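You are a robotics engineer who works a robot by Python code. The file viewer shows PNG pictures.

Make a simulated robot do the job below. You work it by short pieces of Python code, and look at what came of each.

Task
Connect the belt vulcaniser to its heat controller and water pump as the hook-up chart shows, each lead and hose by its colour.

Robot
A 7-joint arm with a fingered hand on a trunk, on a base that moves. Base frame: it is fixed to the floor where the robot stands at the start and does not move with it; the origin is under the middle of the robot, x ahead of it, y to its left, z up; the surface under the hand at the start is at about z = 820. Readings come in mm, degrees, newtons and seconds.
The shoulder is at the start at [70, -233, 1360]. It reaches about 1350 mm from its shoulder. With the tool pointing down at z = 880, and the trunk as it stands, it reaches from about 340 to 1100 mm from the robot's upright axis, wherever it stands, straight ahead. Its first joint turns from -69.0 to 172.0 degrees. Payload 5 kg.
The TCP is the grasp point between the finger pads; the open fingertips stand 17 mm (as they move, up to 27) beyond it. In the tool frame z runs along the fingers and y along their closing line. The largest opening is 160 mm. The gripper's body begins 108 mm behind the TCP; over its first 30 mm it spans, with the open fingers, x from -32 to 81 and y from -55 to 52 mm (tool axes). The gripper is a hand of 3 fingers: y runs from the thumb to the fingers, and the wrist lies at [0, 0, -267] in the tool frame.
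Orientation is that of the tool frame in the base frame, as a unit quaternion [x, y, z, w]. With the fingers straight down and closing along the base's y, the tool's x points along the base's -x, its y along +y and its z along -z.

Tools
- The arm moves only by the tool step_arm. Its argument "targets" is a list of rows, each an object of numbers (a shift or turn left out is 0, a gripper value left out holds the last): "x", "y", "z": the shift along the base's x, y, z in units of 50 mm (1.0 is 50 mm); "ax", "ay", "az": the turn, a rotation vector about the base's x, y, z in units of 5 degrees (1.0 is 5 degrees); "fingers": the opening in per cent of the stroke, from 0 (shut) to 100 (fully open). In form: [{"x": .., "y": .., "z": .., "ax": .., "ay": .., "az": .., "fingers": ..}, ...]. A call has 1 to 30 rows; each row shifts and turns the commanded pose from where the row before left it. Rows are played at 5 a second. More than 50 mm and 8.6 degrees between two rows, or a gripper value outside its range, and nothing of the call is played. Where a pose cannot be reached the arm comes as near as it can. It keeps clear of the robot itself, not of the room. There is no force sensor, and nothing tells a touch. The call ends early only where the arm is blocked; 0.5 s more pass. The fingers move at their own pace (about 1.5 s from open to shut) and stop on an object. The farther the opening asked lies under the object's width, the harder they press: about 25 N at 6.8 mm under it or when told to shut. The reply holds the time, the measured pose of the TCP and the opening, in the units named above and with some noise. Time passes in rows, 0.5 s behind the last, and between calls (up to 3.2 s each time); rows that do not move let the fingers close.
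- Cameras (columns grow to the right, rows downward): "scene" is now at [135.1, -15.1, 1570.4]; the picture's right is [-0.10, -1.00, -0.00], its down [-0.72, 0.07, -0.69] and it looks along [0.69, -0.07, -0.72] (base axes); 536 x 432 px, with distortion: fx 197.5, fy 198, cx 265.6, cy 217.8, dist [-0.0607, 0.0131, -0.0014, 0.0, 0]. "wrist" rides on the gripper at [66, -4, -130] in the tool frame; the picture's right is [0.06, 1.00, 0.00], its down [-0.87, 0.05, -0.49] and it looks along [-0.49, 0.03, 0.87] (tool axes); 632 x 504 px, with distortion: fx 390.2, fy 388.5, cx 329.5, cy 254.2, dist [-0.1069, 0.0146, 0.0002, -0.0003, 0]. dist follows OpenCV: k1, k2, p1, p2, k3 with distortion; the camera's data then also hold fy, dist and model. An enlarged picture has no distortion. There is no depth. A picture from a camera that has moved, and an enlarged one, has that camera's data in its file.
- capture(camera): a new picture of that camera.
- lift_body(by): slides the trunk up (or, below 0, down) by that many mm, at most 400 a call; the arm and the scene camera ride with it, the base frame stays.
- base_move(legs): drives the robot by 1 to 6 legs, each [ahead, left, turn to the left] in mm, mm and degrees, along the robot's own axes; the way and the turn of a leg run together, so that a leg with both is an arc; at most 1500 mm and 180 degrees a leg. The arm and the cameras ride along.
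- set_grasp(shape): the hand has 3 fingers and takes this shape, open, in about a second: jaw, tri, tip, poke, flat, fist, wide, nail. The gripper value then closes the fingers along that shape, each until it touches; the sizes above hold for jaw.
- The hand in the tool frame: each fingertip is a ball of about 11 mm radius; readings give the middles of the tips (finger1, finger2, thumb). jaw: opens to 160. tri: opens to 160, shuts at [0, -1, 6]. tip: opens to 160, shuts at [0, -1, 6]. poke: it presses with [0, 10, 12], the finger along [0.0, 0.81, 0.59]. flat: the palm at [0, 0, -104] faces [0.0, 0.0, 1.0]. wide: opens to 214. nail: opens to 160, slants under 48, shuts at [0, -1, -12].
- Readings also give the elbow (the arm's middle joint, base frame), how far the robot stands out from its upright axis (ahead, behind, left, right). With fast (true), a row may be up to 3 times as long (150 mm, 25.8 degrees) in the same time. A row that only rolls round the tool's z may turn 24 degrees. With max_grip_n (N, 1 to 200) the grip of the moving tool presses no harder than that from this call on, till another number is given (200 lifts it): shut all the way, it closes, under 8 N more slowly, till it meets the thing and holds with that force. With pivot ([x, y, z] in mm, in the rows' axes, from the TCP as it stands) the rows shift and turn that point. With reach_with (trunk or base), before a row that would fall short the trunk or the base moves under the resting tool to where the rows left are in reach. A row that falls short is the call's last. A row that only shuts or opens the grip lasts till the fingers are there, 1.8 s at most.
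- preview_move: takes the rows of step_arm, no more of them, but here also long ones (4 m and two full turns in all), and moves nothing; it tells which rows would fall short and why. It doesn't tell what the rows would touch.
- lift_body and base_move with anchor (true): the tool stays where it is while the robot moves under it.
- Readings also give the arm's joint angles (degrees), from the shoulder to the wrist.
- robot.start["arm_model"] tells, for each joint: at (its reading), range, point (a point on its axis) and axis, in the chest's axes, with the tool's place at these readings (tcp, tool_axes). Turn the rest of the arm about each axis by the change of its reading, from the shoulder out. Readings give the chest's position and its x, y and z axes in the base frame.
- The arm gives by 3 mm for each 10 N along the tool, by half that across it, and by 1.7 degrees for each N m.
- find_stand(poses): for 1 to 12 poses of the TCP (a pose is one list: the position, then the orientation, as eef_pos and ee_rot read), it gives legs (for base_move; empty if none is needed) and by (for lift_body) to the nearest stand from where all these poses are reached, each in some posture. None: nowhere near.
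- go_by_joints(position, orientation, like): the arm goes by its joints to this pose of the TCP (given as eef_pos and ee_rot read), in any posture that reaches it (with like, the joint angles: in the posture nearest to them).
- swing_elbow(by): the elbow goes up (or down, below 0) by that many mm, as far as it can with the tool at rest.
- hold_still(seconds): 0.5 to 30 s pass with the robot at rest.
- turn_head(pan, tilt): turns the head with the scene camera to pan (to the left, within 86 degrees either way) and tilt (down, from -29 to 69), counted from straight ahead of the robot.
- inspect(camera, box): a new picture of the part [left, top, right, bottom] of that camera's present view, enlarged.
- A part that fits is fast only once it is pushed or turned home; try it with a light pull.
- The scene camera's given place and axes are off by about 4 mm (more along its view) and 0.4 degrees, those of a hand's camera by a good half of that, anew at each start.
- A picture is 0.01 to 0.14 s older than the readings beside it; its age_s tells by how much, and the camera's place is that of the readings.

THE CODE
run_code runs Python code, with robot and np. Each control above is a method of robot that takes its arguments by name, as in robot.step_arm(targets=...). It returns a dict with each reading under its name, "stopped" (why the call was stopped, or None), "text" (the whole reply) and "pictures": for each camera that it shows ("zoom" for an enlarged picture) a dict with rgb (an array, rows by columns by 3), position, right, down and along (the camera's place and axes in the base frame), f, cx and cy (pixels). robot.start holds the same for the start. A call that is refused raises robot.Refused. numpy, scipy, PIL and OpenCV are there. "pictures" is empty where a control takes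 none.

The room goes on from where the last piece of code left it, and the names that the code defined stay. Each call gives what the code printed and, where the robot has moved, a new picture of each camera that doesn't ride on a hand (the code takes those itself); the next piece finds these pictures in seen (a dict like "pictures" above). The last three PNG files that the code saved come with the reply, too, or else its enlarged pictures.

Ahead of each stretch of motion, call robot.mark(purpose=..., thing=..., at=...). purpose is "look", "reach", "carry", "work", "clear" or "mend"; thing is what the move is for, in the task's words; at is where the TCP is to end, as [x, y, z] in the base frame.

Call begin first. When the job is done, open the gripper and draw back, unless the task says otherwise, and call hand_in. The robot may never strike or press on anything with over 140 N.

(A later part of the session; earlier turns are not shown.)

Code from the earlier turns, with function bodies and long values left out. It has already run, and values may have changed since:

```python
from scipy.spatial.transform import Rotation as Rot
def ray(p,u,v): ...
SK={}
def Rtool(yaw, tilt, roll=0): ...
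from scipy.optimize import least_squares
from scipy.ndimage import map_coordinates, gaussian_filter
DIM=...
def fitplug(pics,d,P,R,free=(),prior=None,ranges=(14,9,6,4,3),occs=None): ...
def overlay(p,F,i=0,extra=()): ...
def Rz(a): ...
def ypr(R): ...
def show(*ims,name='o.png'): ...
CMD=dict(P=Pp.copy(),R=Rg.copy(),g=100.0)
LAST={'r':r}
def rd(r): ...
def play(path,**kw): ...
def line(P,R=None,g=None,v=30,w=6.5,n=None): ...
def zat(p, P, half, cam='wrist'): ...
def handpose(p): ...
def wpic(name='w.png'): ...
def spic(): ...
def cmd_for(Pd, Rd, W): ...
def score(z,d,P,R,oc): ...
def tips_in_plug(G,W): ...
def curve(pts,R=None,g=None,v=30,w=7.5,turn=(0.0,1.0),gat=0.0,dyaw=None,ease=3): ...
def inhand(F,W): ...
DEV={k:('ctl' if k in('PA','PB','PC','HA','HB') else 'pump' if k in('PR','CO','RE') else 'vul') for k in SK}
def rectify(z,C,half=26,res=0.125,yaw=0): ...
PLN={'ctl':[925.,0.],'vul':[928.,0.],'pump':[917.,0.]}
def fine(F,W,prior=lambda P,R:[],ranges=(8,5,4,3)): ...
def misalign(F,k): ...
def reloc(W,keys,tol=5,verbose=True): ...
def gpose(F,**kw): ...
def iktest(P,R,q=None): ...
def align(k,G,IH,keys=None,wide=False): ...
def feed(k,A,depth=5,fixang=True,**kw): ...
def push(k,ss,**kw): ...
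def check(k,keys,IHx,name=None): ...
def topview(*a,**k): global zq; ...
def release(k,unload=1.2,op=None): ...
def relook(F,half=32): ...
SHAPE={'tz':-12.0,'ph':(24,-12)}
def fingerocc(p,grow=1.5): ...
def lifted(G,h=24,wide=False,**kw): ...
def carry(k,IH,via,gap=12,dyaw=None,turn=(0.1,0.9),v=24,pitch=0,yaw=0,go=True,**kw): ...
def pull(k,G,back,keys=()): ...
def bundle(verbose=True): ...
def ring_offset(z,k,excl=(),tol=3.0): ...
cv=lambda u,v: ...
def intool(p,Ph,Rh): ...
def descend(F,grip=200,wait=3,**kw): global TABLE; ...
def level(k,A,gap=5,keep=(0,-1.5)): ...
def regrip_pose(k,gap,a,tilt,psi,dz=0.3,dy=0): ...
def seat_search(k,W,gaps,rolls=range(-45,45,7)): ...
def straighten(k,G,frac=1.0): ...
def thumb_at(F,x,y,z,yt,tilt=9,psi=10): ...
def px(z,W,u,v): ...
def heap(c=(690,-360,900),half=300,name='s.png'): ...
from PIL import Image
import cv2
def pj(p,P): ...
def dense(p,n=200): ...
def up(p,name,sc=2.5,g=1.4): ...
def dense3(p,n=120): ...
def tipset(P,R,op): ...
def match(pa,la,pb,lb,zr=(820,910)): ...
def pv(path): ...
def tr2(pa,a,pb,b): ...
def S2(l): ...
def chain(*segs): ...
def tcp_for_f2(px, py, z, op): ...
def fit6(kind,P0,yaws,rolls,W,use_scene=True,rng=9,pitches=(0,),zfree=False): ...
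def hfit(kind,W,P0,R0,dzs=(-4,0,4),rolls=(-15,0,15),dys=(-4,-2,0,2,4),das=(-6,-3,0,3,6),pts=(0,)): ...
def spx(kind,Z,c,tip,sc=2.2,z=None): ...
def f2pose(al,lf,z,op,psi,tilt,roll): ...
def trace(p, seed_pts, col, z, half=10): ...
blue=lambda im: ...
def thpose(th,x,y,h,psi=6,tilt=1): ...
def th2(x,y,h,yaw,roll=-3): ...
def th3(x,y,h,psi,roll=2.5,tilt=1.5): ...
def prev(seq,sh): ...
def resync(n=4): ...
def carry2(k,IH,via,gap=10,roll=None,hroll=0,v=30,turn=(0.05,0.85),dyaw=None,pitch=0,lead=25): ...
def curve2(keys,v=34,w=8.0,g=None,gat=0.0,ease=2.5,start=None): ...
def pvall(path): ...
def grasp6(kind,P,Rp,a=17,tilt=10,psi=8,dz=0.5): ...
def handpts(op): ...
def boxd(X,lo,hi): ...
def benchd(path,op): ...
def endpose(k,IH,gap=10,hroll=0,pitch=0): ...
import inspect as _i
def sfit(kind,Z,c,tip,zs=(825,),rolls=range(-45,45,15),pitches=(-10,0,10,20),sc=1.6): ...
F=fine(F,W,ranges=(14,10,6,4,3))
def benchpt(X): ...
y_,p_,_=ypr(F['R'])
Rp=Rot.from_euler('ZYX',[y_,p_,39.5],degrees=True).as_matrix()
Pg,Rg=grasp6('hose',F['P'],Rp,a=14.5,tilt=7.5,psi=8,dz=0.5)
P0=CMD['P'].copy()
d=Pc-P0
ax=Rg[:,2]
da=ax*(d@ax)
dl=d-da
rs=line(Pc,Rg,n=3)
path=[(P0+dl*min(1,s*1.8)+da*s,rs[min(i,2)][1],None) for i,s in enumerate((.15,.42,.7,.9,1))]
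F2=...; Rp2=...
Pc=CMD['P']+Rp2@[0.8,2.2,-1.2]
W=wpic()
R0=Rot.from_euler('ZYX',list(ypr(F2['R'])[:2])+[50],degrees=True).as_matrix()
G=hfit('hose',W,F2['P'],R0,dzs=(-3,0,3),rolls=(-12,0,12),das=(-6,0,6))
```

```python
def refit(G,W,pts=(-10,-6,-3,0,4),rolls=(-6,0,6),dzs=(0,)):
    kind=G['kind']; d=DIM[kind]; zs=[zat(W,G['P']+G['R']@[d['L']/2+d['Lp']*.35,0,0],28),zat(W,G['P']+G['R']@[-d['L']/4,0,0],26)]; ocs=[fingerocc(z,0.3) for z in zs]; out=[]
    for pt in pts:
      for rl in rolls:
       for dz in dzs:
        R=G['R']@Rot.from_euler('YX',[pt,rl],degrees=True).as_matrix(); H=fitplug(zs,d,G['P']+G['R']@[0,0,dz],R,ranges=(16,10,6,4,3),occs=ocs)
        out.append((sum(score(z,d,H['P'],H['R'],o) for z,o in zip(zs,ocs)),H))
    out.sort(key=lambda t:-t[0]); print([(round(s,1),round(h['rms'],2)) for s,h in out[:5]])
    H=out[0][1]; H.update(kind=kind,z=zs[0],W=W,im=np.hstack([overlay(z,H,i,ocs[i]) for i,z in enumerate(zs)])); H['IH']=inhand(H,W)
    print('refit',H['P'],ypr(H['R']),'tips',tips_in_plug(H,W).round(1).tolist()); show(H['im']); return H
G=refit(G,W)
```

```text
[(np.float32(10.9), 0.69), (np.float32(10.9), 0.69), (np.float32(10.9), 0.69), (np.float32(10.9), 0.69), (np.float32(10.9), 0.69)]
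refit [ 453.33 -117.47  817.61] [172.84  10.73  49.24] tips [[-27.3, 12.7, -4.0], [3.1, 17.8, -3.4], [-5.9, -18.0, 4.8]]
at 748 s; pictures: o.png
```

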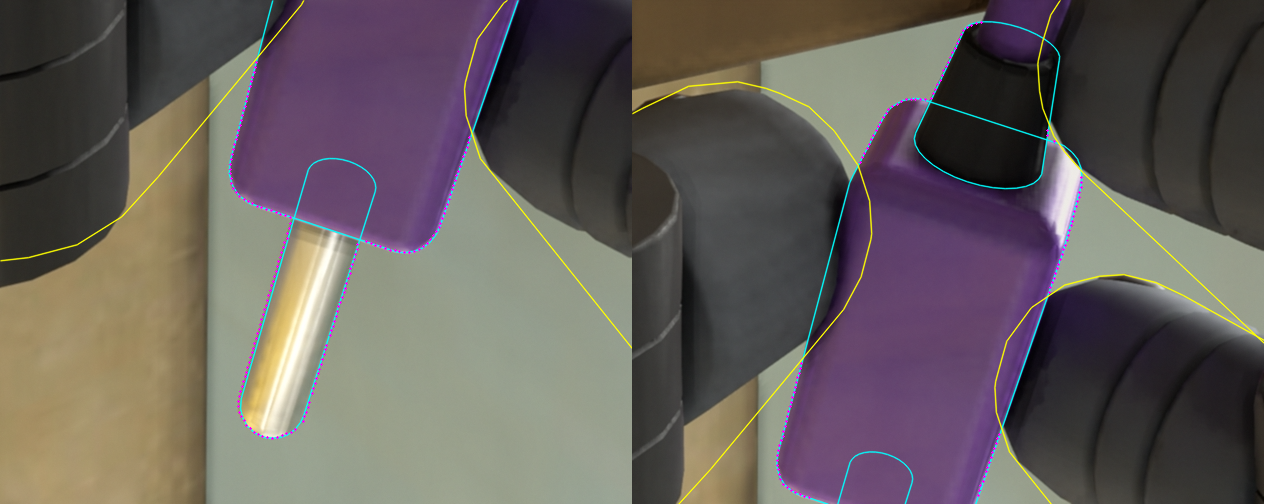

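```python
IH=G['IH']; Pe,Re=endpose('UI',IH,gap=9)
P0=CMD['P'].copy(); R0=CMD['R'].copy(); print(ypr(R0@Rtool(0,0).T))
tl=-ypr(Re@Rtool(0,0).T)[1]
keys=[(P0+[-1,0,16],Rot.from_euler('x',3,degrees=True).as_matrix()@R0),([478,-105,872],Rtool(172,0,27)),([545,-70,915],Rtool(140,tl,8)),([640,-30,945],Rtool(95,tl,0)),([750,-45,960],Rtool(42,tl,0)),(Pe+[-45,6,2],Re)]
path=curve2(keys,v=30,w=8); print(benchd(path,16)[:8]); ok=pvall(path+[(Pe,Re,None)])
```

```text
hand [863.5 -98.2 957.8] [10.01 -3.99 -0.05]
[179.64   0.86  40.17]
[1, 1, 24, 38, 50, 60, 69, 77]
27 1 every row is in reach
at 748 s; pictures: scene
```

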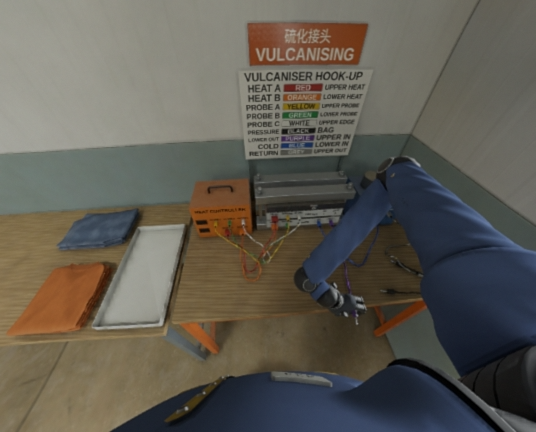

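```python
keys=[(P0+[-2,0,18],Rot.from_euler('x',3,degrees=True).as_matrix()@R0),([474,-105,874],Rtool(173,0,27)),([545,-70,915],Rtool(140,tl,8)),([640,-30,945],Rtool(95,tl,0)),([750,-45,960],Rtool(42,tl,0)),(Pe+[-35,4,1],Re),(Pe,Re)]
path=curve2(keys,v=30,w=8); print([round(benchpt(handpts(16)@R_.T+P_).min()) for P_,R_,_ in path[:6]])
robot.mark(purpose='carry',thing='purple hose plug to UPPER IN',at=Pe.tolist())
if pvall(path):
    play(path,max_grip_n=16)
    A=align('UI',G,IH,keys=['UO'],wide=False)
```

```text
[6, 5, 27, 41, 52, 61]
27 1 every row is in reach
t 754.0 stopped None pos [ 864.7 -101.1  959.2] err [ 1.17 -2.95  1.39] [ 0.09 -0.37 -0.25] w 13.5 q [89.6, 50.9, -110.3, 93.6, -65.8, -4.4, 32.3] tips [[14.1, 16.0, 5.9], [-15.5, 17.0, 6.4], [0.3, -17.1, 3.5]]
bad hole UO 0 17 4.43
reloc ['UO'] [0. 0. 0.] res [] sd [1.3 1.3 1.3]
fine hose P [875.43 -97.21 954.45] ypr [ 0.96 -1.47  6.08] rms 0.85 n 290
shift in hand [-0.46  0.09  0.17] [ 4.36 -0.21 -2.63] tips [[-25.7, 12.1, -2.4], [3.4, 17.7, -1.9], [-7.1, -18.0, 3.9]]
UI tip - socket (along, left, up) [-6.35  1.22  3.57] angles [ 2.07 -1.47  6.08]
hand-cmd [ 2.18 -0.66  1.92]
at 754 s; pictures: scene, w.png, o.png
```

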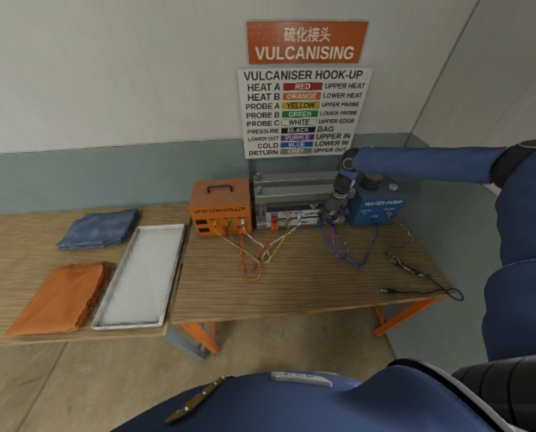

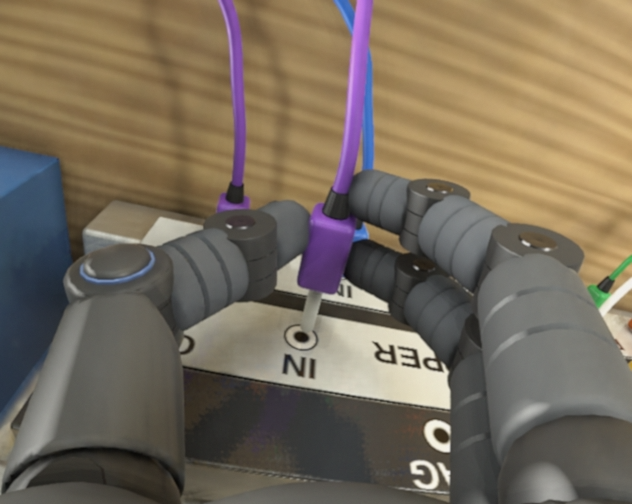

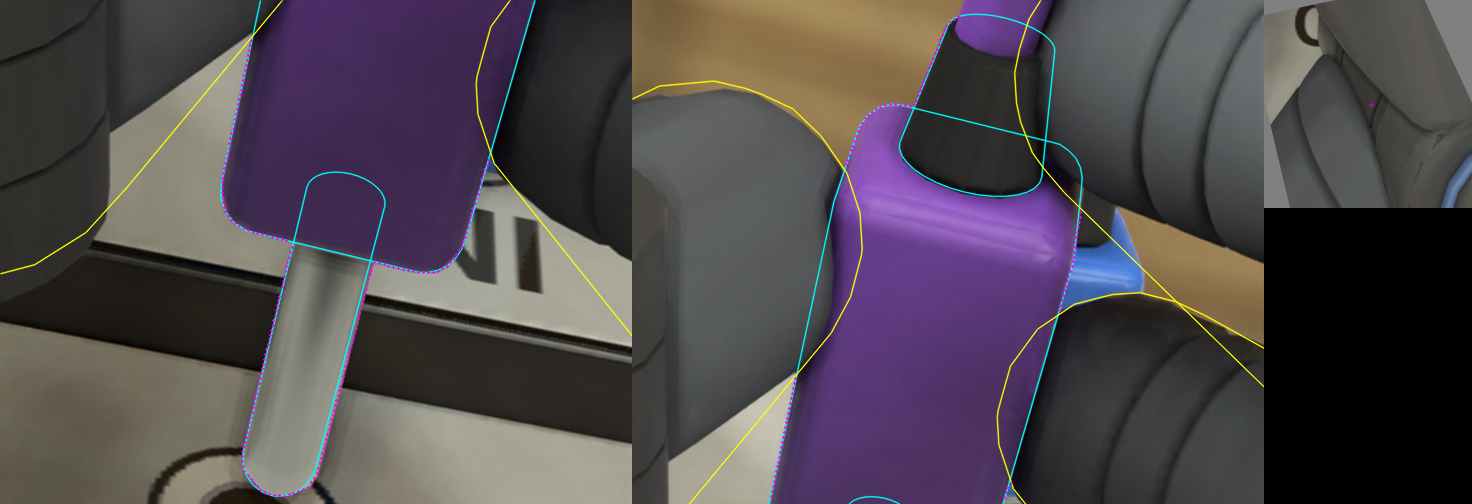

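```python
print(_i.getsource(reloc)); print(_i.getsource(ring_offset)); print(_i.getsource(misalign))
A=align('UI',G,A['IH'],keys=['UI'],wide=False)
```

```text
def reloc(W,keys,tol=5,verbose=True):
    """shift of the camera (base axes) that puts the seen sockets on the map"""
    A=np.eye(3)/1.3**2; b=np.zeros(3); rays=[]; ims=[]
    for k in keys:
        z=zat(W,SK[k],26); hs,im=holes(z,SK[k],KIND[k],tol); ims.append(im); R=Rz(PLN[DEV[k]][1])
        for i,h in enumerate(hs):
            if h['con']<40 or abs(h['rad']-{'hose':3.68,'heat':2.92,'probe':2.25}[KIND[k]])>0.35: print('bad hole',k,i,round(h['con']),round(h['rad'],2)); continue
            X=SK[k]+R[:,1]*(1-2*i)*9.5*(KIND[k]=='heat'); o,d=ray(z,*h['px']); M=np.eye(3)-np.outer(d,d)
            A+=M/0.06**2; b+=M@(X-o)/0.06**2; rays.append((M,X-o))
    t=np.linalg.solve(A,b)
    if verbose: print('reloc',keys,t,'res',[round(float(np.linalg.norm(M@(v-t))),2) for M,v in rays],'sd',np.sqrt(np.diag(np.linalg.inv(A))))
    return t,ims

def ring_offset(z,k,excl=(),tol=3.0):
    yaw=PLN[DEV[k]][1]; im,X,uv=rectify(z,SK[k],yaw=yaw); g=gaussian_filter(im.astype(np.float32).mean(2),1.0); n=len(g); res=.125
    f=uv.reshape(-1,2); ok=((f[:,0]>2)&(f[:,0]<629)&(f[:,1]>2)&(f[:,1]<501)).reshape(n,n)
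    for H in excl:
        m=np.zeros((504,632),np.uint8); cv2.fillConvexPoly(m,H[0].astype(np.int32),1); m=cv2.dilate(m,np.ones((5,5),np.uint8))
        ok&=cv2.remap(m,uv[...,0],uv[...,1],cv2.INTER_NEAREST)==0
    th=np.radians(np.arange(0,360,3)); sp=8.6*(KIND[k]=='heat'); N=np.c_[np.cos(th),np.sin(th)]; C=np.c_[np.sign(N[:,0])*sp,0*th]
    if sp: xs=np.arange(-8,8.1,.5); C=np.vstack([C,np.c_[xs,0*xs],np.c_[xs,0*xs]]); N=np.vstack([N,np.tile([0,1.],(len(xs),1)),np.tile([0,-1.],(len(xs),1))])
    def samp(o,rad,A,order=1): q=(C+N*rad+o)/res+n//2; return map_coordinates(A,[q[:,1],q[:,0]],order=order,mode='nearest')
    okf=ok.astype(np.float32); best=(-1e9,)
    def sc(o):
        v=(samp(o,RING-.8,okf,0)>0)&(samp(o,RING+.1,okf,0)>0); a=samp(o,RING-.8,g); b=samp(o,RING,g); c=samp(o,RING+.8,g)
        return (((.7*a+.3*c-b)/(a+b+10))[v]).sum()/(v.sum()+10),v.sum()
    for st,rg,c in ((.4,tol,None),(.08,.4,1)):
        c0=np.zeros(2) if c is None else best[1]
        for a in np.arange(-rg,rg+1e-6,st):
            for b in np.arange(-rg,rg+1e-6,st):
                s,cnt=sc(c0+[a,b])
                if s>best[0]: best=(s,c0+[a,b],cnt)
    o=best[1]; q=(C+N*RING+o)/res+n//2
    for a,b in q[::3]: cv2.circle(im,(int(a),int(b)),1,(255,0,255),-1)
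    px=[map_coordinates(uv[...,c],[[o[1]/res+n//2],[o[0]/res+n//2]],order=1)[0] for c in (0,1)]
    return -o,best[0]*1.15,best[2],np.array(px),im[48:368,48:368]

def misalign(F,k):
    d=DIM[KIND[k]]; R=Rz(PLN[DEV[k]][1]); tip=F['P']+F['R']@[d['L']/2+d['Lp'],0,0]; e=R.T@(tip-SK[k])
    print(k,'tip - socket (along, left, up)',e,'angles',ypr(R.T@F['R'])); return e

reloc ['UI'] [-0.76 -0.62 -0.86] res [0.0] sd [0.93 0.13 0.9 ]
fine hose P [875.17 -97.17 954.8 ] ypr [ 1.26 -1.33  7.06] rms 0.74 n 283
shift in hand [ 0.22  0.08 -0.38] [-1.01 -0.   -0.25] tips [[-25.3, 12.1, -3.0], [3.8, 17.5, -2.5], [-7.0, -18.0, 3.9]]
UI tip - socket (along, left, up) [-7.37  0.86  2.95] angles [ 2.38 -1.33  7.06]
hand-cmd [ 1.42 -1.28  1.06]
at 754 s; pictures: w.png, o.png
```

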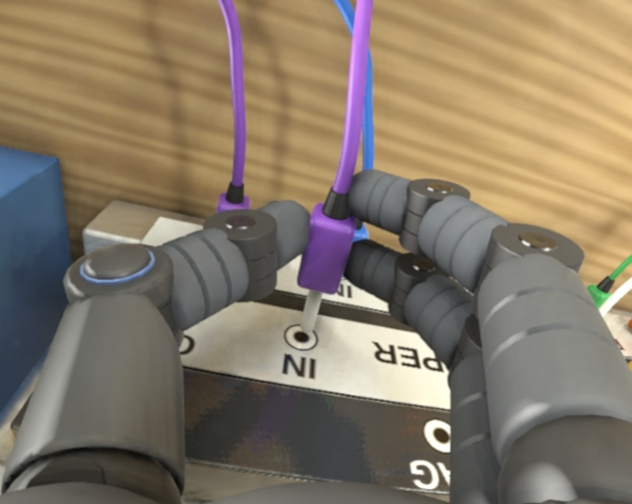

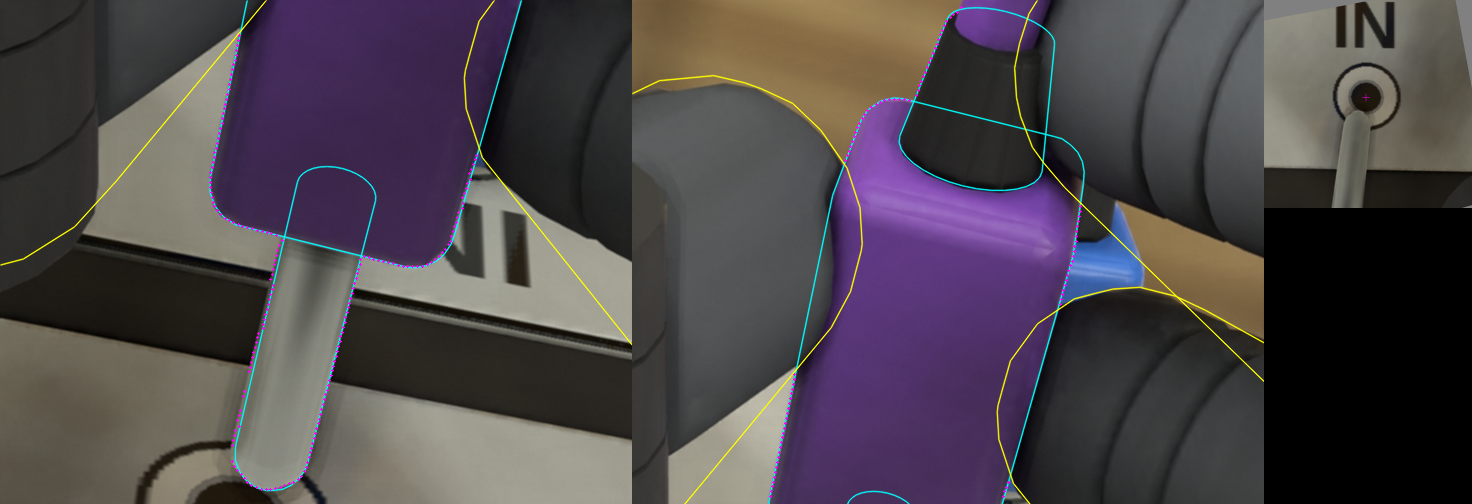

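```python
A2=align('UI',G,A['IH'],keys=['UI','BAG'],wide=False)
```

```text
bad hole BAG 0 139 4.39
reloc ['UI', 'BAG'] [-0.76 -0.62 -0.86] res [0.0] sd [0.93 0.13 0.9 ]
fine hose P [875.17 -97.16 954.79] ypr [ 1.27 -1.35  7.05] rms 0.76 n 284
shift in hand [-0.    0.01  0.01] [ 0.01 -0.03 -0.01] tips [[-25.3, 12.1, -3.0], [3.8, 17.5, -2.5], [-7.0, -18.0, 3.9]]
UI tip - socket (along, left, up) [-7.36  0.88  2.96] angles [ 2.39 -1.35  7.05]
hand-cmd [ 1.42 -1.28  1.06]
at 754 s; pictures: w.png, o.png
```

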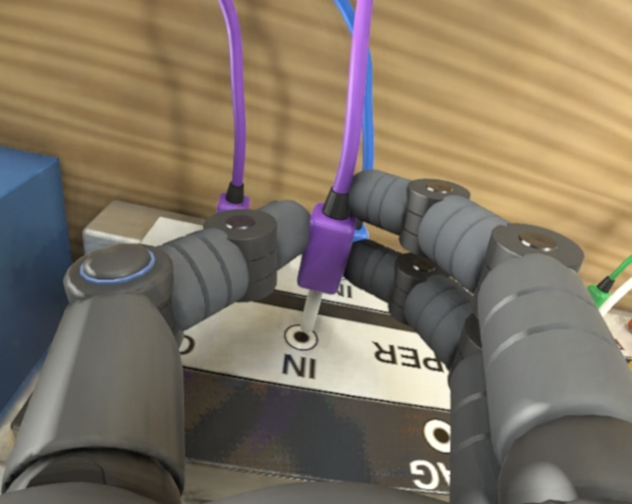

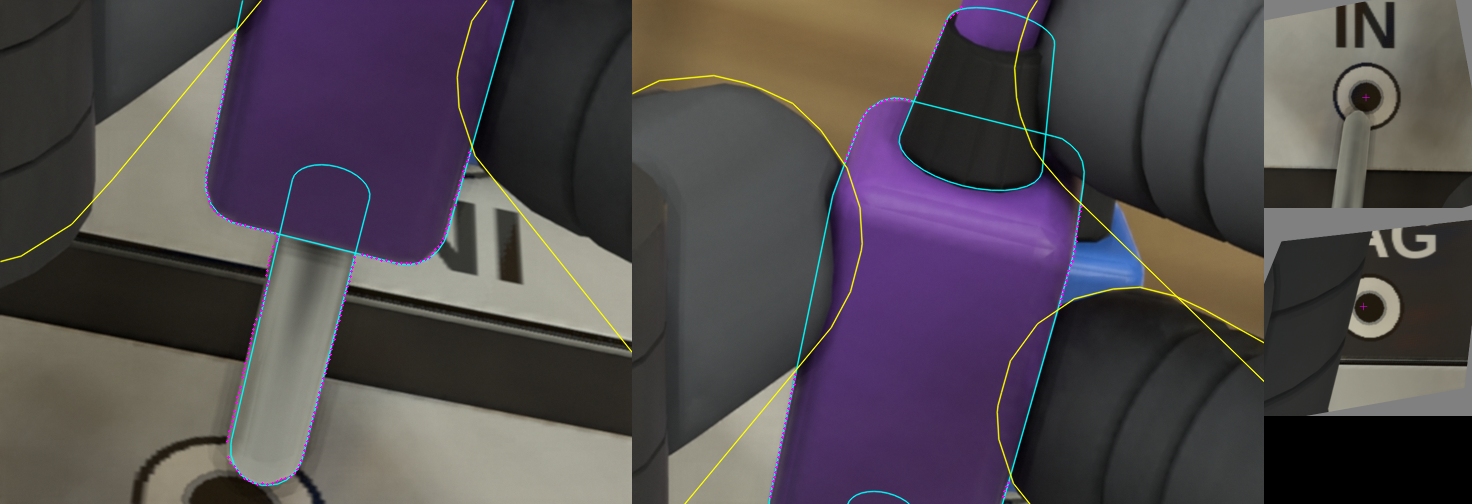

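```python
W=A2['W']
def discfit(W,k,angs,rr=(5.0,9.5),sign=-1,tol=3):
    z=zat(W,SK[k],22); im,X,uv=rectify(z,SK[k],yaw=PLN[DEV[k]][1]); g=gaussian_filter(im.astype(np.float32).mean(2),1.0); n=len(g); res=.125
    c=np.zeros(2)
    for it in range(3):
        pts=[]
        for a in np.radians(angs):
            r=np.arange(rr[0],rr[1],.05); q=(c[:,None]+np.array([np.cos(a),np.sin(a)])[:,None]*r)/res+n//2
            v=np.gradient(map_coordinates(g,[q[1],q[0]],order=1))*sign; i=np.argmax(v); pts.append(c+r[i]*np.array([np.cos(a),np.sin(a)]))
        pts=np.array(pts); s=least_squares(lambda p:np.linalg.norm(pts-p[:2],axis=1)-p[2],np.r_[c,7],loss='soft_l1',f_scale=.1); c=s.x[:2]
    for p in pts: cv2.circle(im,tuple(int(round(x)) for x in p/res+n//2),1,(255,0,255),-1)
    px=[map_coordinates(uv[...,j],[[c[1]/res+n//2],[c[0]/res+n//2]],order=1)[0] for j in (0,1)]
    print(k,s.x.round(2),'res',np.abs(s.fun).mean().round(2)); return ray(z,*px),im
from scipy.optimize import least_squares
r1,i1=discfit(W,'BAG',np.arange(-95,120,5),rr=(5.8,9.5)); r2,i2=discfit(W,'UI',np.r_[np.arange(150,360,6),np.arange(0,55,6)],rr=(6,8.6))
Image.fromarray(np.hstack([i1,i2])).save('z.png')
A_=np.eye(3)/3**2; b=np.zeros(3)
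for k,(o,d) in (('BAG',r1),('UI',r2)):
    M=np.eye(3)-np.outer(d,d); A_+=M/.08**2; b+=M@(SK[k]-o)/.08**2
t=np.linalg.solve(A_,b); print(t,[np.linalg.norm((np.eye(3)-np.outer(d,d))@(SK[k]-o-t)).round(2) for k,(o,d) in (('BAG',r1),('UI',r2))],'hand-cmd',handpose(W)[0]+t-CMD['P'])
```

```text
BAG [ 0.6  -1.08  7.54] res 0.05
UI [-0.28 -1.89  7.52] res 0.05
[-2.1  -0.58  0.23] [np.float64(0.07), np.float64(0.07)] hand-cmd [ 0.08 -1.24  2.15]
at 754 s; pictures: z.png
```

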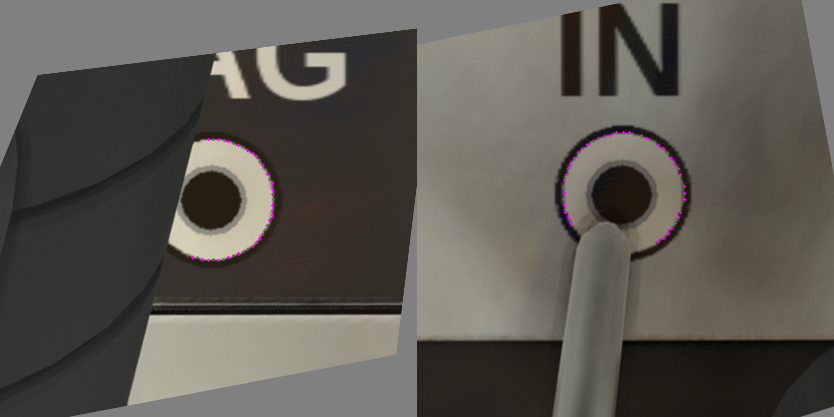

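```python
A2['t']=np.array([-1.6,-0.58,-0.15]); A2['e']=misalign(dict(A2,P=A2['P']+A2['t']),'UI')
robot.mark(purpose='work',thing='purple hose plug into UPPER IN',at=(CMD['P']+[42,0,-3]).tolist())
feed('UI',A2,depth=14,max_grip_n=22)
C=check('UI',[],A2['IH'])
```

```text
UI tip - socket (along, left, up) [-8.21  0.91  3.67] angles [ 2.39 -1.35  7.05]
correction [-0.07  0.76 -3.67] [ 0.    0.   -1.69]
t 756.2 stopped None pos [ 885.1 -100.4  955.4] err [-0.56 -2.57  1.26] [ 0.01 -0.25  0.05] w 12.9 q [89.2, 49.0, -110.2, 90.0, -65.5, -3.3, 32.3] tips [[14.1, 16.0, 5.9], [-15.5, 17.0, 6.4], [0.8, -16.6, 4.8]]
UI face of plug - socket [-17.9    0.58  -1.03] angles [ 0.23 -6.05  4.49] rms 0.91 n 206
ring [ 0.96 -0.4 ] score 0.45 120 t [ 0.    0.7  -0.56] -> [ 0.08 -0.24 -0.28]
UI face of plug - socket [-17.77  -0.24  -1.05] angles [ 0.56 -4.46  5.11] rms 0.85 n 205
hand - cmd [-0.42 -1.41  0.16] tips [[-24.8, 11.8, -1.5], [4.3, 17.3, -2.5], [-6.7, -18.2, 1.9]]
at 756 s; pictures: scene, o.png
```

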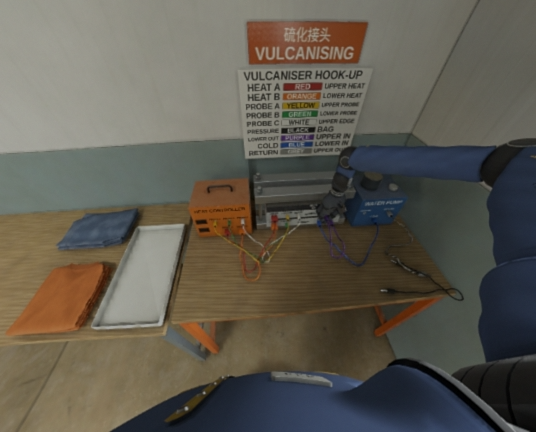

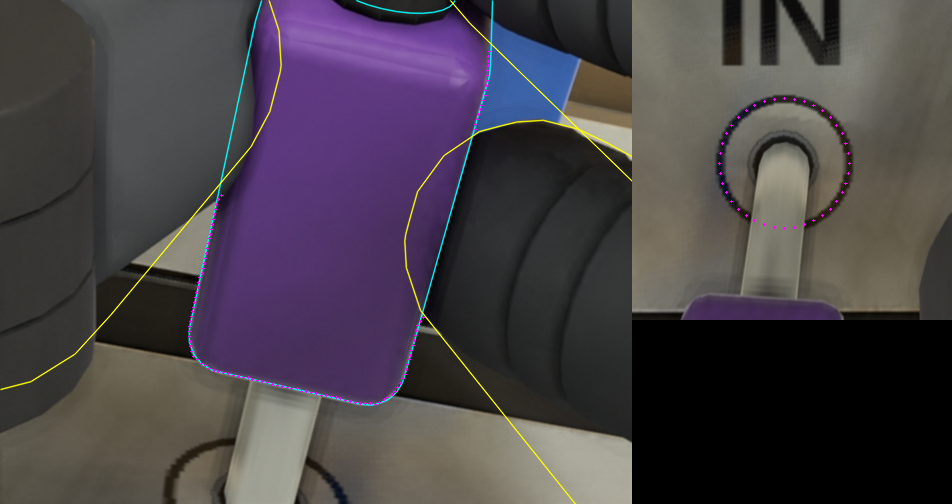

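```python
P0=CMD['P'].copy(); n=Rz(PLN[DEV['UI']][1])[:,0]
off=np.array([0,0.3,1.2])
play([(P0+off+n*s,CMD['R'],None) for s in (3.5,7.5,11.5,15,18,20.5,22.3,23.5)],max_grip_n=30)
C=check('UI',[],C['IH'])
```

```text
t 757.9 stopped None pos [ 905.1 -100.   955.3] err [-4.06 -2.02 -0.04] [ 0.   -0.14  0.06] w 13.0 q [88.9, 47.2, -109.9, 86.3, -65.8, -1.8, 30.8] tips [[15.4, 17.4, 6.2], [-15.6, 16.2, 6.8], [0.4, -16.2, 3.5]]
UI face of plug - socket [ 1.67  1.66 -0.93] angles [ 0.45 -2.34  2.98] rms 1.03 n 206
ring [1.12 1.28] score 0.37 16 t [ 0.    0.14 -0.19] -> [-0.6  -1.07 -0.69]
UI face of plug - socket [ 0.81  0.41 -1.04] angles [ 0.36 -2.99  3.07] rms 0.86 n 205
hand - cmd [-4.65 -1.39 -0.87] tips [[-25.7, 12.5, -2.3], [5.1, 16.2, -2.5], [-5.6, -18.2, 2.1]]
at 758 s; pictures: scene, o.png
```

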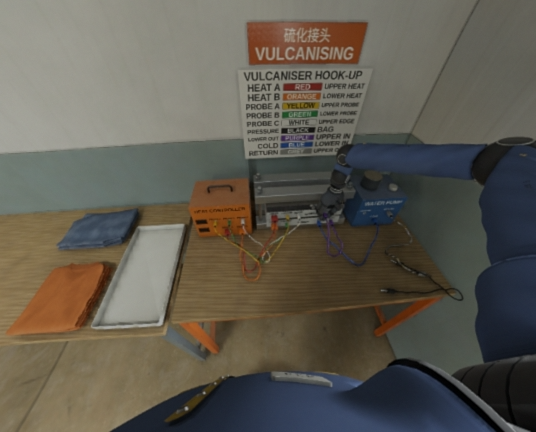

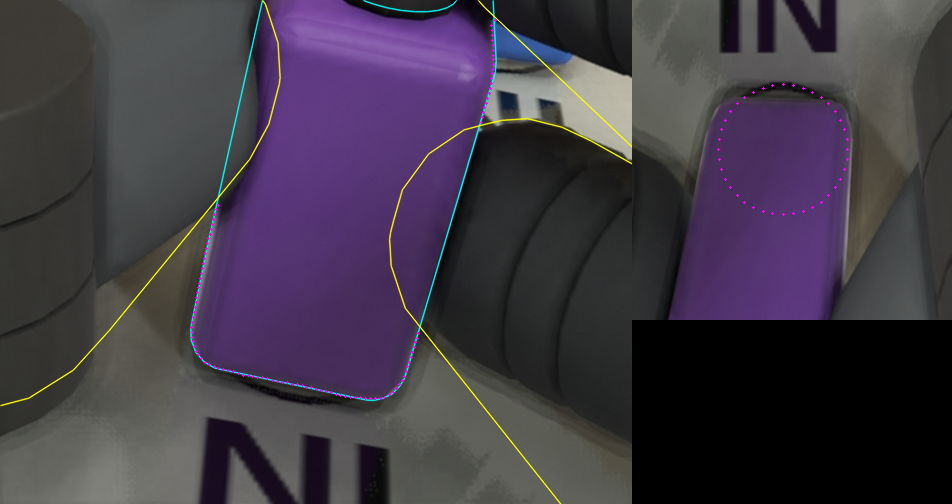

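```python
push('UI',(1.3,)); C1=check('UI',[],C['IH']); r1=C1['ring'].copy()
C2=pull('UI',C1,7.8)
Image.fromarray(np.hstack([C['ring'],r1,C2['ring']])).save('z.png')
```

```text
t 758.4 stopped None pos [ 905.3 -100.1  955.5] err [-5.16 -2.09  0.16] [-0.01 -0.03  0.17] w 12.9 q [88.9, 47.1, -109.9, 86.0, -65.9, -1.7, 30.6] tips [[15.4, 17.4, 6.2], [-15.6, 16.2, 6.8], [0.4, -16.2, 3.5]]
UI face of plug - socket [ 1.53  1.67 -0.9 ] angles [ 0.47 -2.19  3.08] rms 1.06 n 204
ring [1.44 1.2 ] score 0.39 17 t [ 0.    0.23 -0.24] -> [-0.56 -1.28 -0.72]
UI face of plug - socket [ 0.78  0.11 -0.92] angles [ 0.34 -3.31  3.09] rms 0.86 n 202
hand - cmd [-5.73 -1.79 -0.82] tips [[-25.5, 12.3, -2.1], [5.3, 16.1, -2.5], [-5.3, -18.3, 2.1]]
t 759.4 stopped None pos [ 904.2 -100.2  956.7] err [ 1.54 -2.34  1.36] [ 0.03 -0.37 -0.17] w 12.9 q [89.5, 47.5, -110.7, 87.2, -65.3, -2.1, 31.4] tips [[14.8, 15.3, 6.4], [-15.6, 16.2, 6.8], [0.4, -16.2, 3.5]]
UI face of plug - socket [ 1.31  1.11 -0.81] angles [ 0.06 -2.51  2.63] rms 0.87 n 189
ring [1.04 0.8 ] score 0.39 15 t [-0.    0.73 -0.39] -> [-0.44 -0.37 -0.62]
UI face of plug - socket [ 0.81 -0.02 -0.88] angles [ 0.   -3.02  2.72] rms 0.77 n 194
hand - cmd [ 1.15 -1.56 -0.48] tips [[-25.4, 10.5, -2.1], [4.4, 16.4, -2.1], [-6.2, -18.1, 2.3]]
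at 759 s; pictures: scene, o.png, z.png
```

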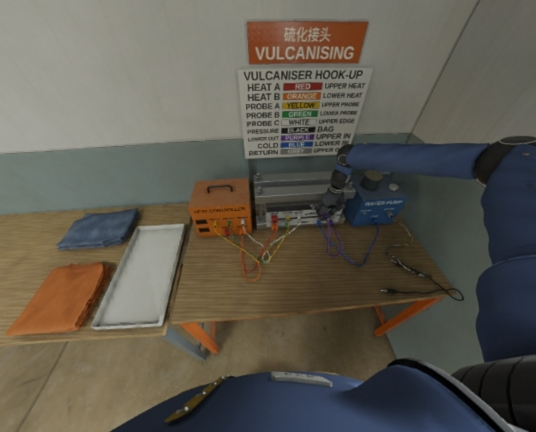

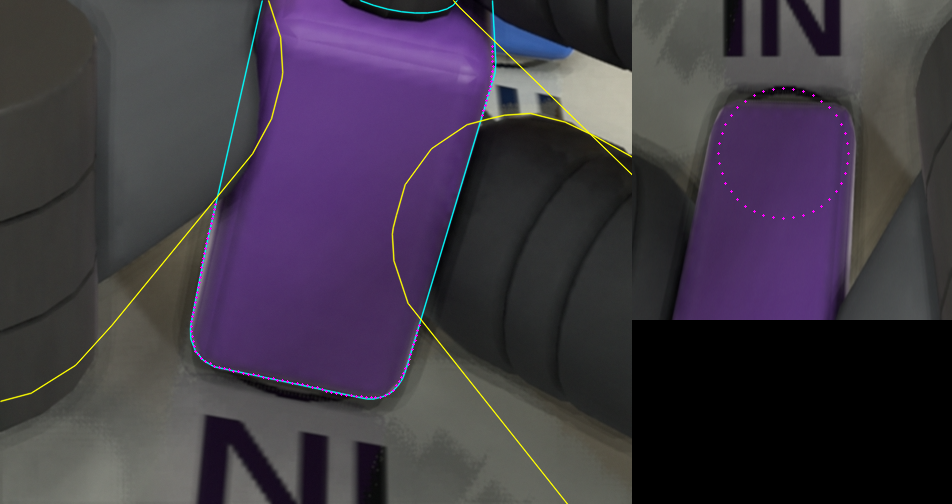

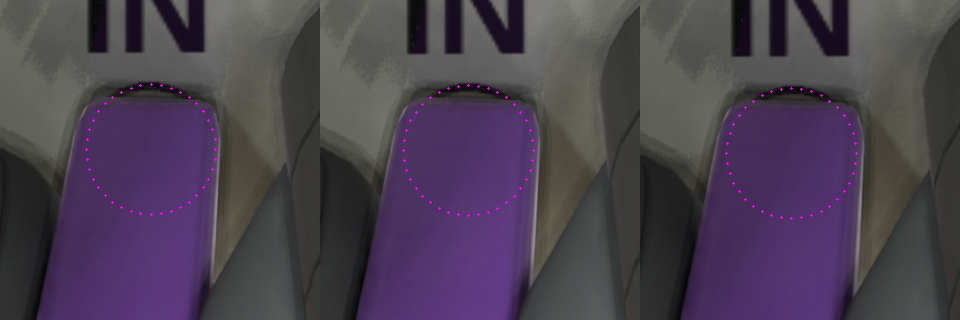

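```python
Z=heap([600,-480,825],230,'h.png'); 
Zb=heap([610,-490,825],90,'h2.png')
S=spic(); Image.fromarray(cv2.resize(S['rgb'],None,fx=2,fy=2,interpolation=cv2.INTER_CUBIC)).save('s.png')
```

```text
at 759 s; pictures: h.png, h2.png, s.png
```

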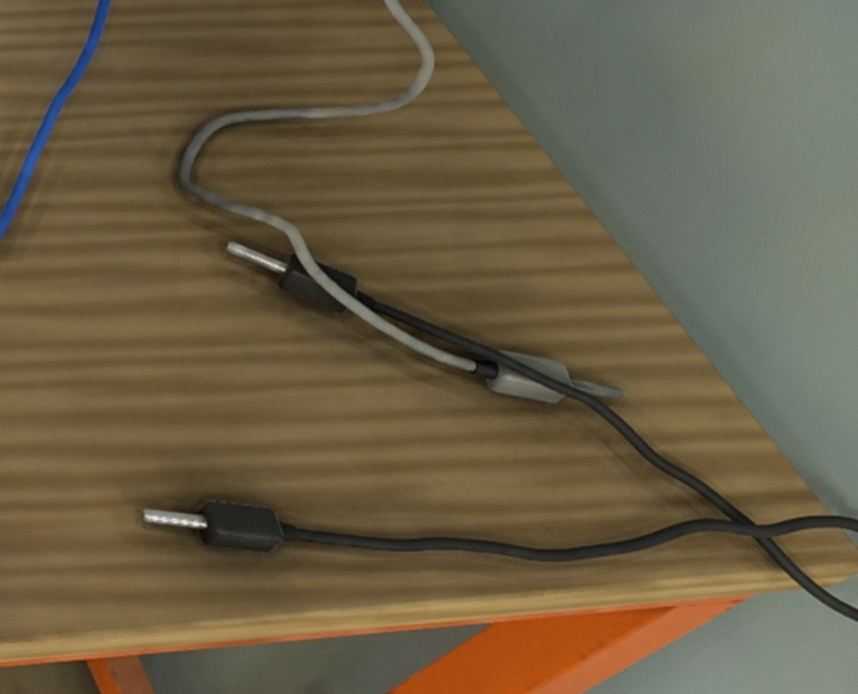

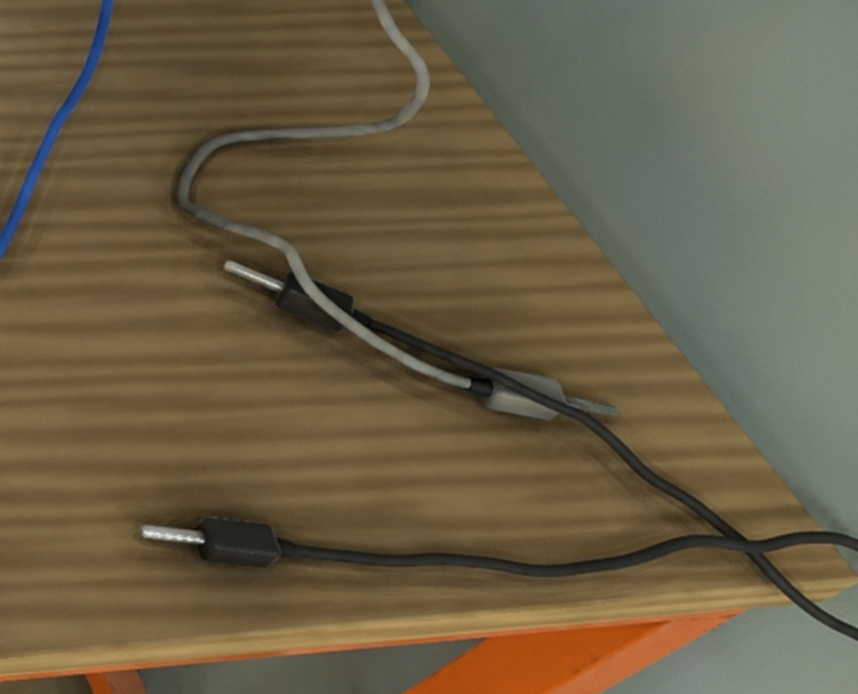

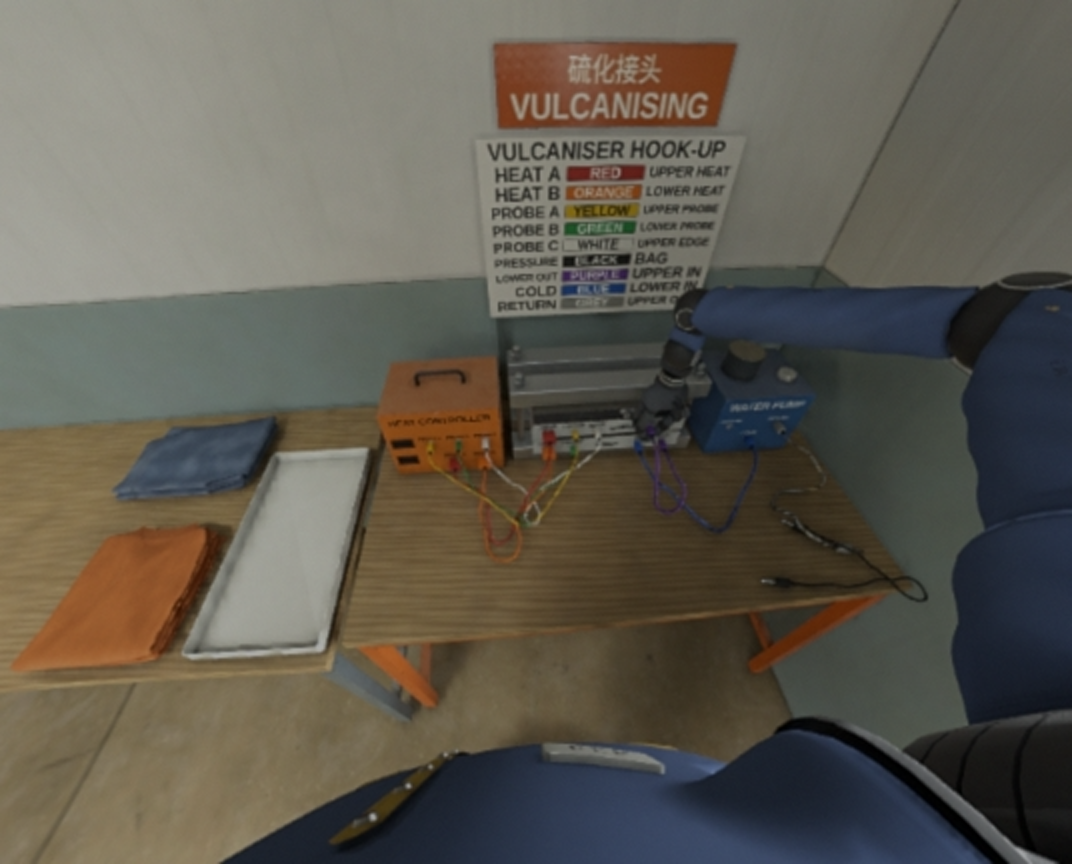

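```python
K2=spx('hose',Z,(240,526),(145,517),sc=1.6)
release('UI',unload=1.0,op=28)
P0=CMD['P'].copy()
path=curve([P0+[-2,0,22],P0+[-35,-10,48],P0+[-105,-55,62]],Rtool(24,5),v=28,turn=(.4,1))
play(path,max_grip_n=200)
W=wpic()
SHAPE['tz']=-12.0
Pg,Rg=gpose(K2); print(Pg,ypr(Rg@Rtool(0,0).T)); iktest(Pg,Rg)
```

```text
guess [ 517.58 -319.71  828.8 ] 78
scene hose [ 517.7  -318.69  828.8 ] 76.3 rms 0.31
t 761.2 stopped None pos [905.5 -99.2 955.7] err [ 1.84 -1.32  0.36] [ 0.03 -0.48  0.05] w 27.9 q [89.5, 47.5, -110.7, 87.0, -65.1, -2.0, 31.2] tips [[15.6, 25.0, 6.3], [-15.2, 25.1, 6.9], [0.5, -25.9, 5.3]]
t 763.2 stopped None pos [ 800.7 -154.3 1018.8] err [ 2.04 -1.42  1.46] [ 0.06 -0.26 -0.19] w 27.9 q [94.0, 61.2, -110.0, 102.9, -68.5, -3.7, 17.0] tips [[15.6, 25.0, 6.3], [-15.2, 25.1, 6.9], [0.5, -25.9, 5.3]]
[ 516.04 -327.81  820.35] [84.27 -5.    0.  ]
ik [ -2.  91. -69. 114.  23. -21.  89.] 0.0 elbow [ 154. -495. 1473.]
at 763 s; pictures: scene, f.png, w.png
```

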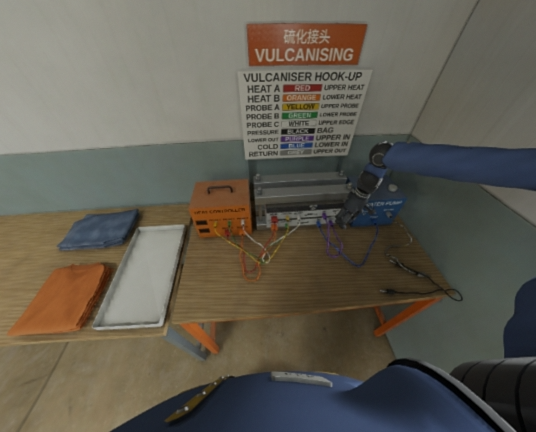

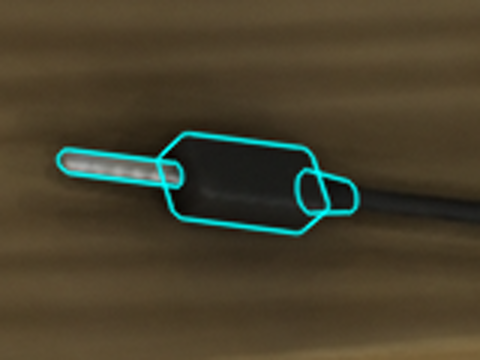

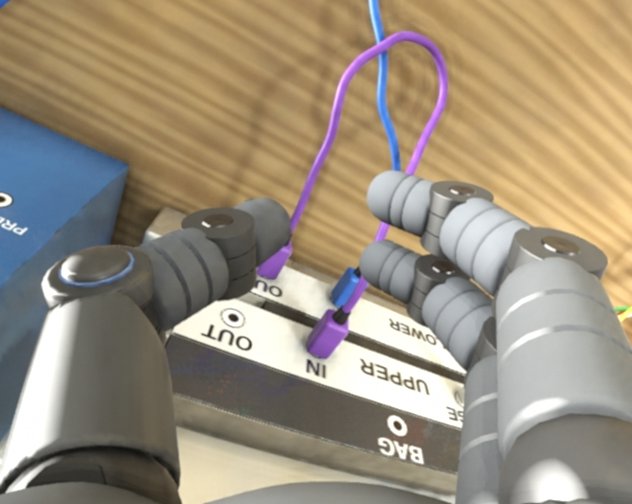

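```python
robot.mark(purpose='reach',thing='free plug of the black hose',at=Pg.tolist())
r=robot.set_grasp(shape='nail'); LAST['r']=r
path=curve([[640,-260,940],Pg+[8,5,48],Pg+[0,0,22]],Rg,g=30/1.6,v=34,turn=(0,.8))
if pv(path+[(Pg,Rg,None)]):
    play(path); print(LAST['r']['elbow'])
    W=wpic(); F=fit6('hose',K2['P'],(70,76,82),(0,),W,use_scene=False,rng=6); print(tips_in_plug(F,W).round(1))
```

```text
every row is in reach
t 768.1 stopped None pos [ 520.2 -328.8  844.4] err [ 4.16 -0.99  2.05] [ 0.51 -0.08 -0.35] w 31.1 q [80.6, 86.2, -119.7, 108.5, -50.3, -7.5, -66.0] tips [[14.5, 25.6, -11.2], [-15.1, 26.0, -12.1], [0.8, -27.2, -13.1]]
[201.4, -487.5, 1466.7]
fit6 [ 519.79 -317.38  827.73] [76.35 -1.75 -1.55] rms 0.61 score 7.8
[[-27.9  19.5  26.7]
 [  1.3  23.7  29.7]
 [ -7.5 -31.1  27.9]]
at 768 s; pictures: scene, w.png, o.png
```

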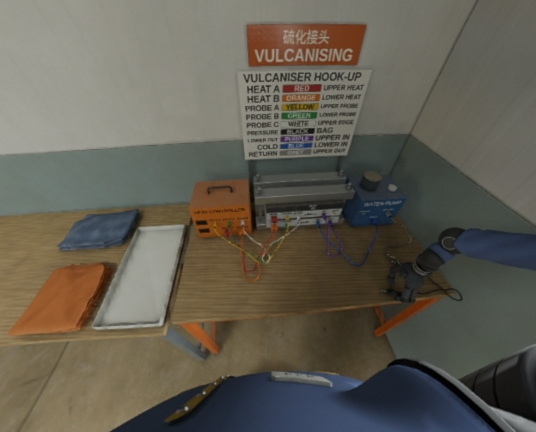

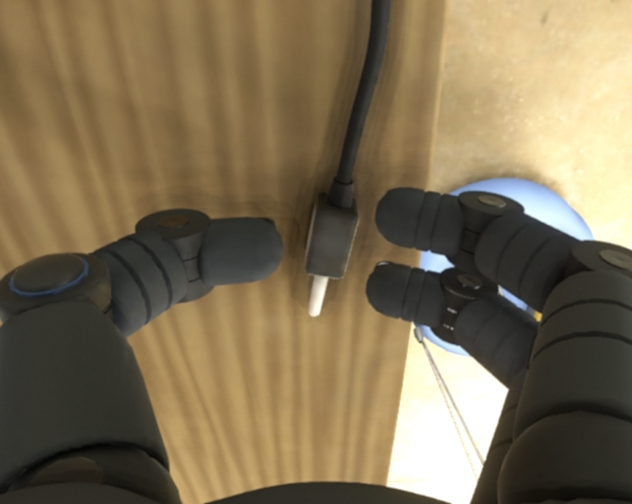

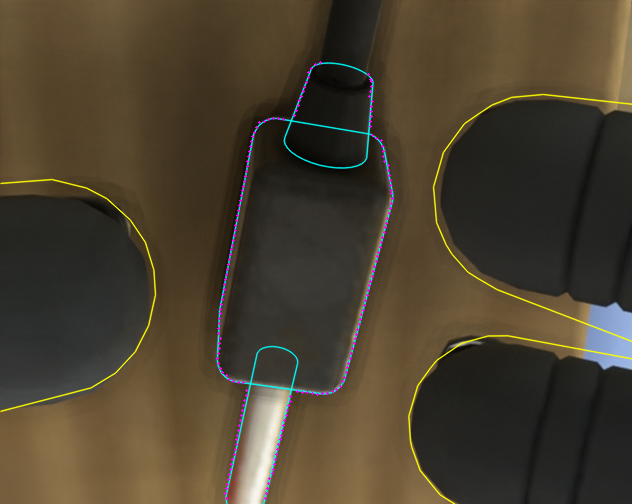

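```python
F['W']=W
G=descend(F,grip=15,table=819.2,clr=-0.3,wait=2)
```

```text
descend by [ -2.32   1.25 -24.63] to [ 513.72 -326.56  817.72]
t 770.8 stopped None pos [ 518.4 -327.8  819.6] err [ 4.68 -1.24  1.88] [ 0.44  0.   -0.43] w 11.2 q [78.2, 84.6, -120.5, 107.0, -47.1, -7.8, -66.3] tips [[14.3, 15.5, -13.2], [-14.5, 14.8, -11.7], [0.2, -17.5, -13.2]]
held [ 520.59 -318.78  828.95] [76.46 -0.54 -1.1 ] rms 0.61 score 7.1 tips [[-25.9, 13.7, 2.0], [2.7, 16.7, 3.0], [-7.7, -17.3, 2.6]]
fine hose P [ 520.58 -318.72  828.94] ypr [76.59 -0.52 -0.77] rms 0.72 n 252
tips [[-26.0, 13.7, 1.9], [2.7, 16.7, 2.9], [-7.8, -17.3, 2.7]] hand-cmd [ 4.55 -0.5   0.94]
at 771 s; pictures: scene, w.png, o.png
```

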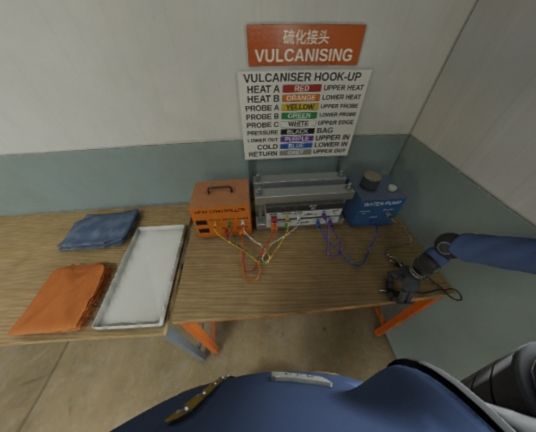

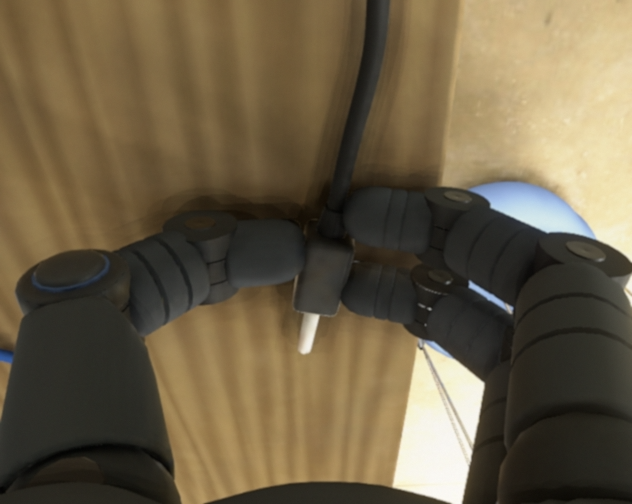

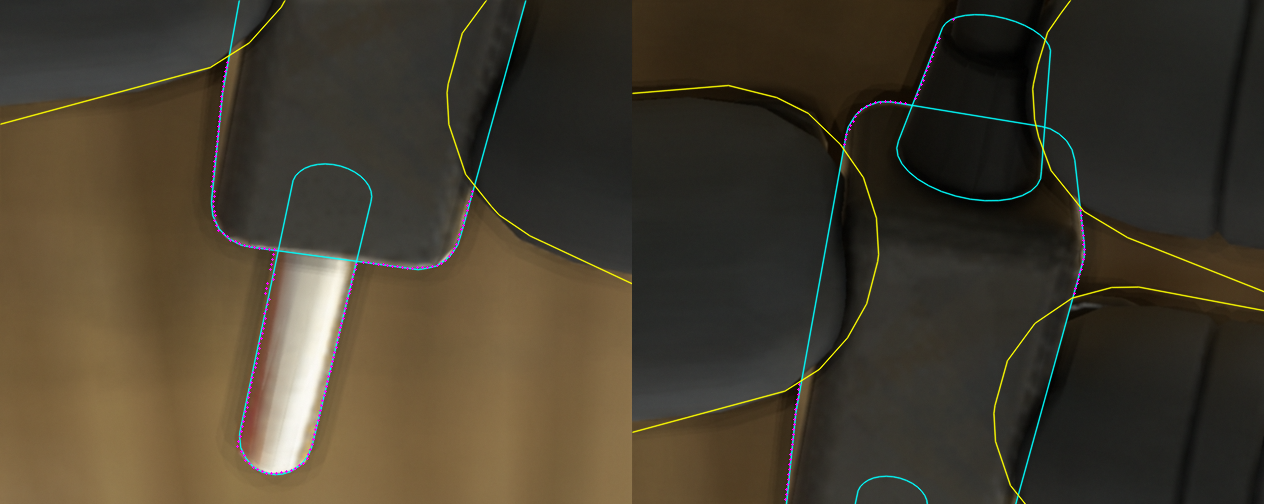

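```python
IH=G['IH']; Pe,Re=endpose('BAG',IH,gap=9)
robot.mark(purpose='carry',thing='black hose plug to BAG',at=Pe.tolist())
P0=CMD['P'].copy(); R0=CMD['R'].copy()
keys=[(P0+[0,2,20],R0),([528,-255,935],Rtool(82,12)),([565,-110,1070],Rtool(74,24))]
path=[(P0+[0,0,5],R0,None)]+curve2(keys,v=28,start=(P0+[0,0,5],R0))
if pv(path):
    play(path,max_grip_n=15)
    W=wpic(); Ph,Rh=handpose(W); F=fine(dict(G,P=Ph+Rh@IH[0],R=Rh@IH[1]),W,ranges=(14,8,5,4,3)); print(tips_in_plug(F,W).round(1).tolist())
    Z=heap([600,-450,860],260,'h.png')
```

```text
hand [865.3 -31.2 986.4] [ 6.2  -4.91 -0.19]
every row is in reach
t 774.5 stopped None pos [ 567.2 -112.8 1071.7] err [ 2.2 -2.8  1.7] [ 0.56 -0.11 -0.3 ] w 11.1 q [87.0, 89.1, -100.5, 130.3, -59.4, 4.7, -34.2] tips [[15.1, 14.5, -12.4], [-14.5, 14.8, -11.7], [0.2, -17.5, -13.2]]
fine hose P [ 570.71 -105.77 1083.15] ypr [ 65.83 -20.14   1.65] rms 0.81 n 261
[[-27.2, 12.5, 2.2], [2.0, 16.6, 3.7], [-8.4, -17.4, 3.5]]
at 775 s; pictures: scene, w.png, h.png
```

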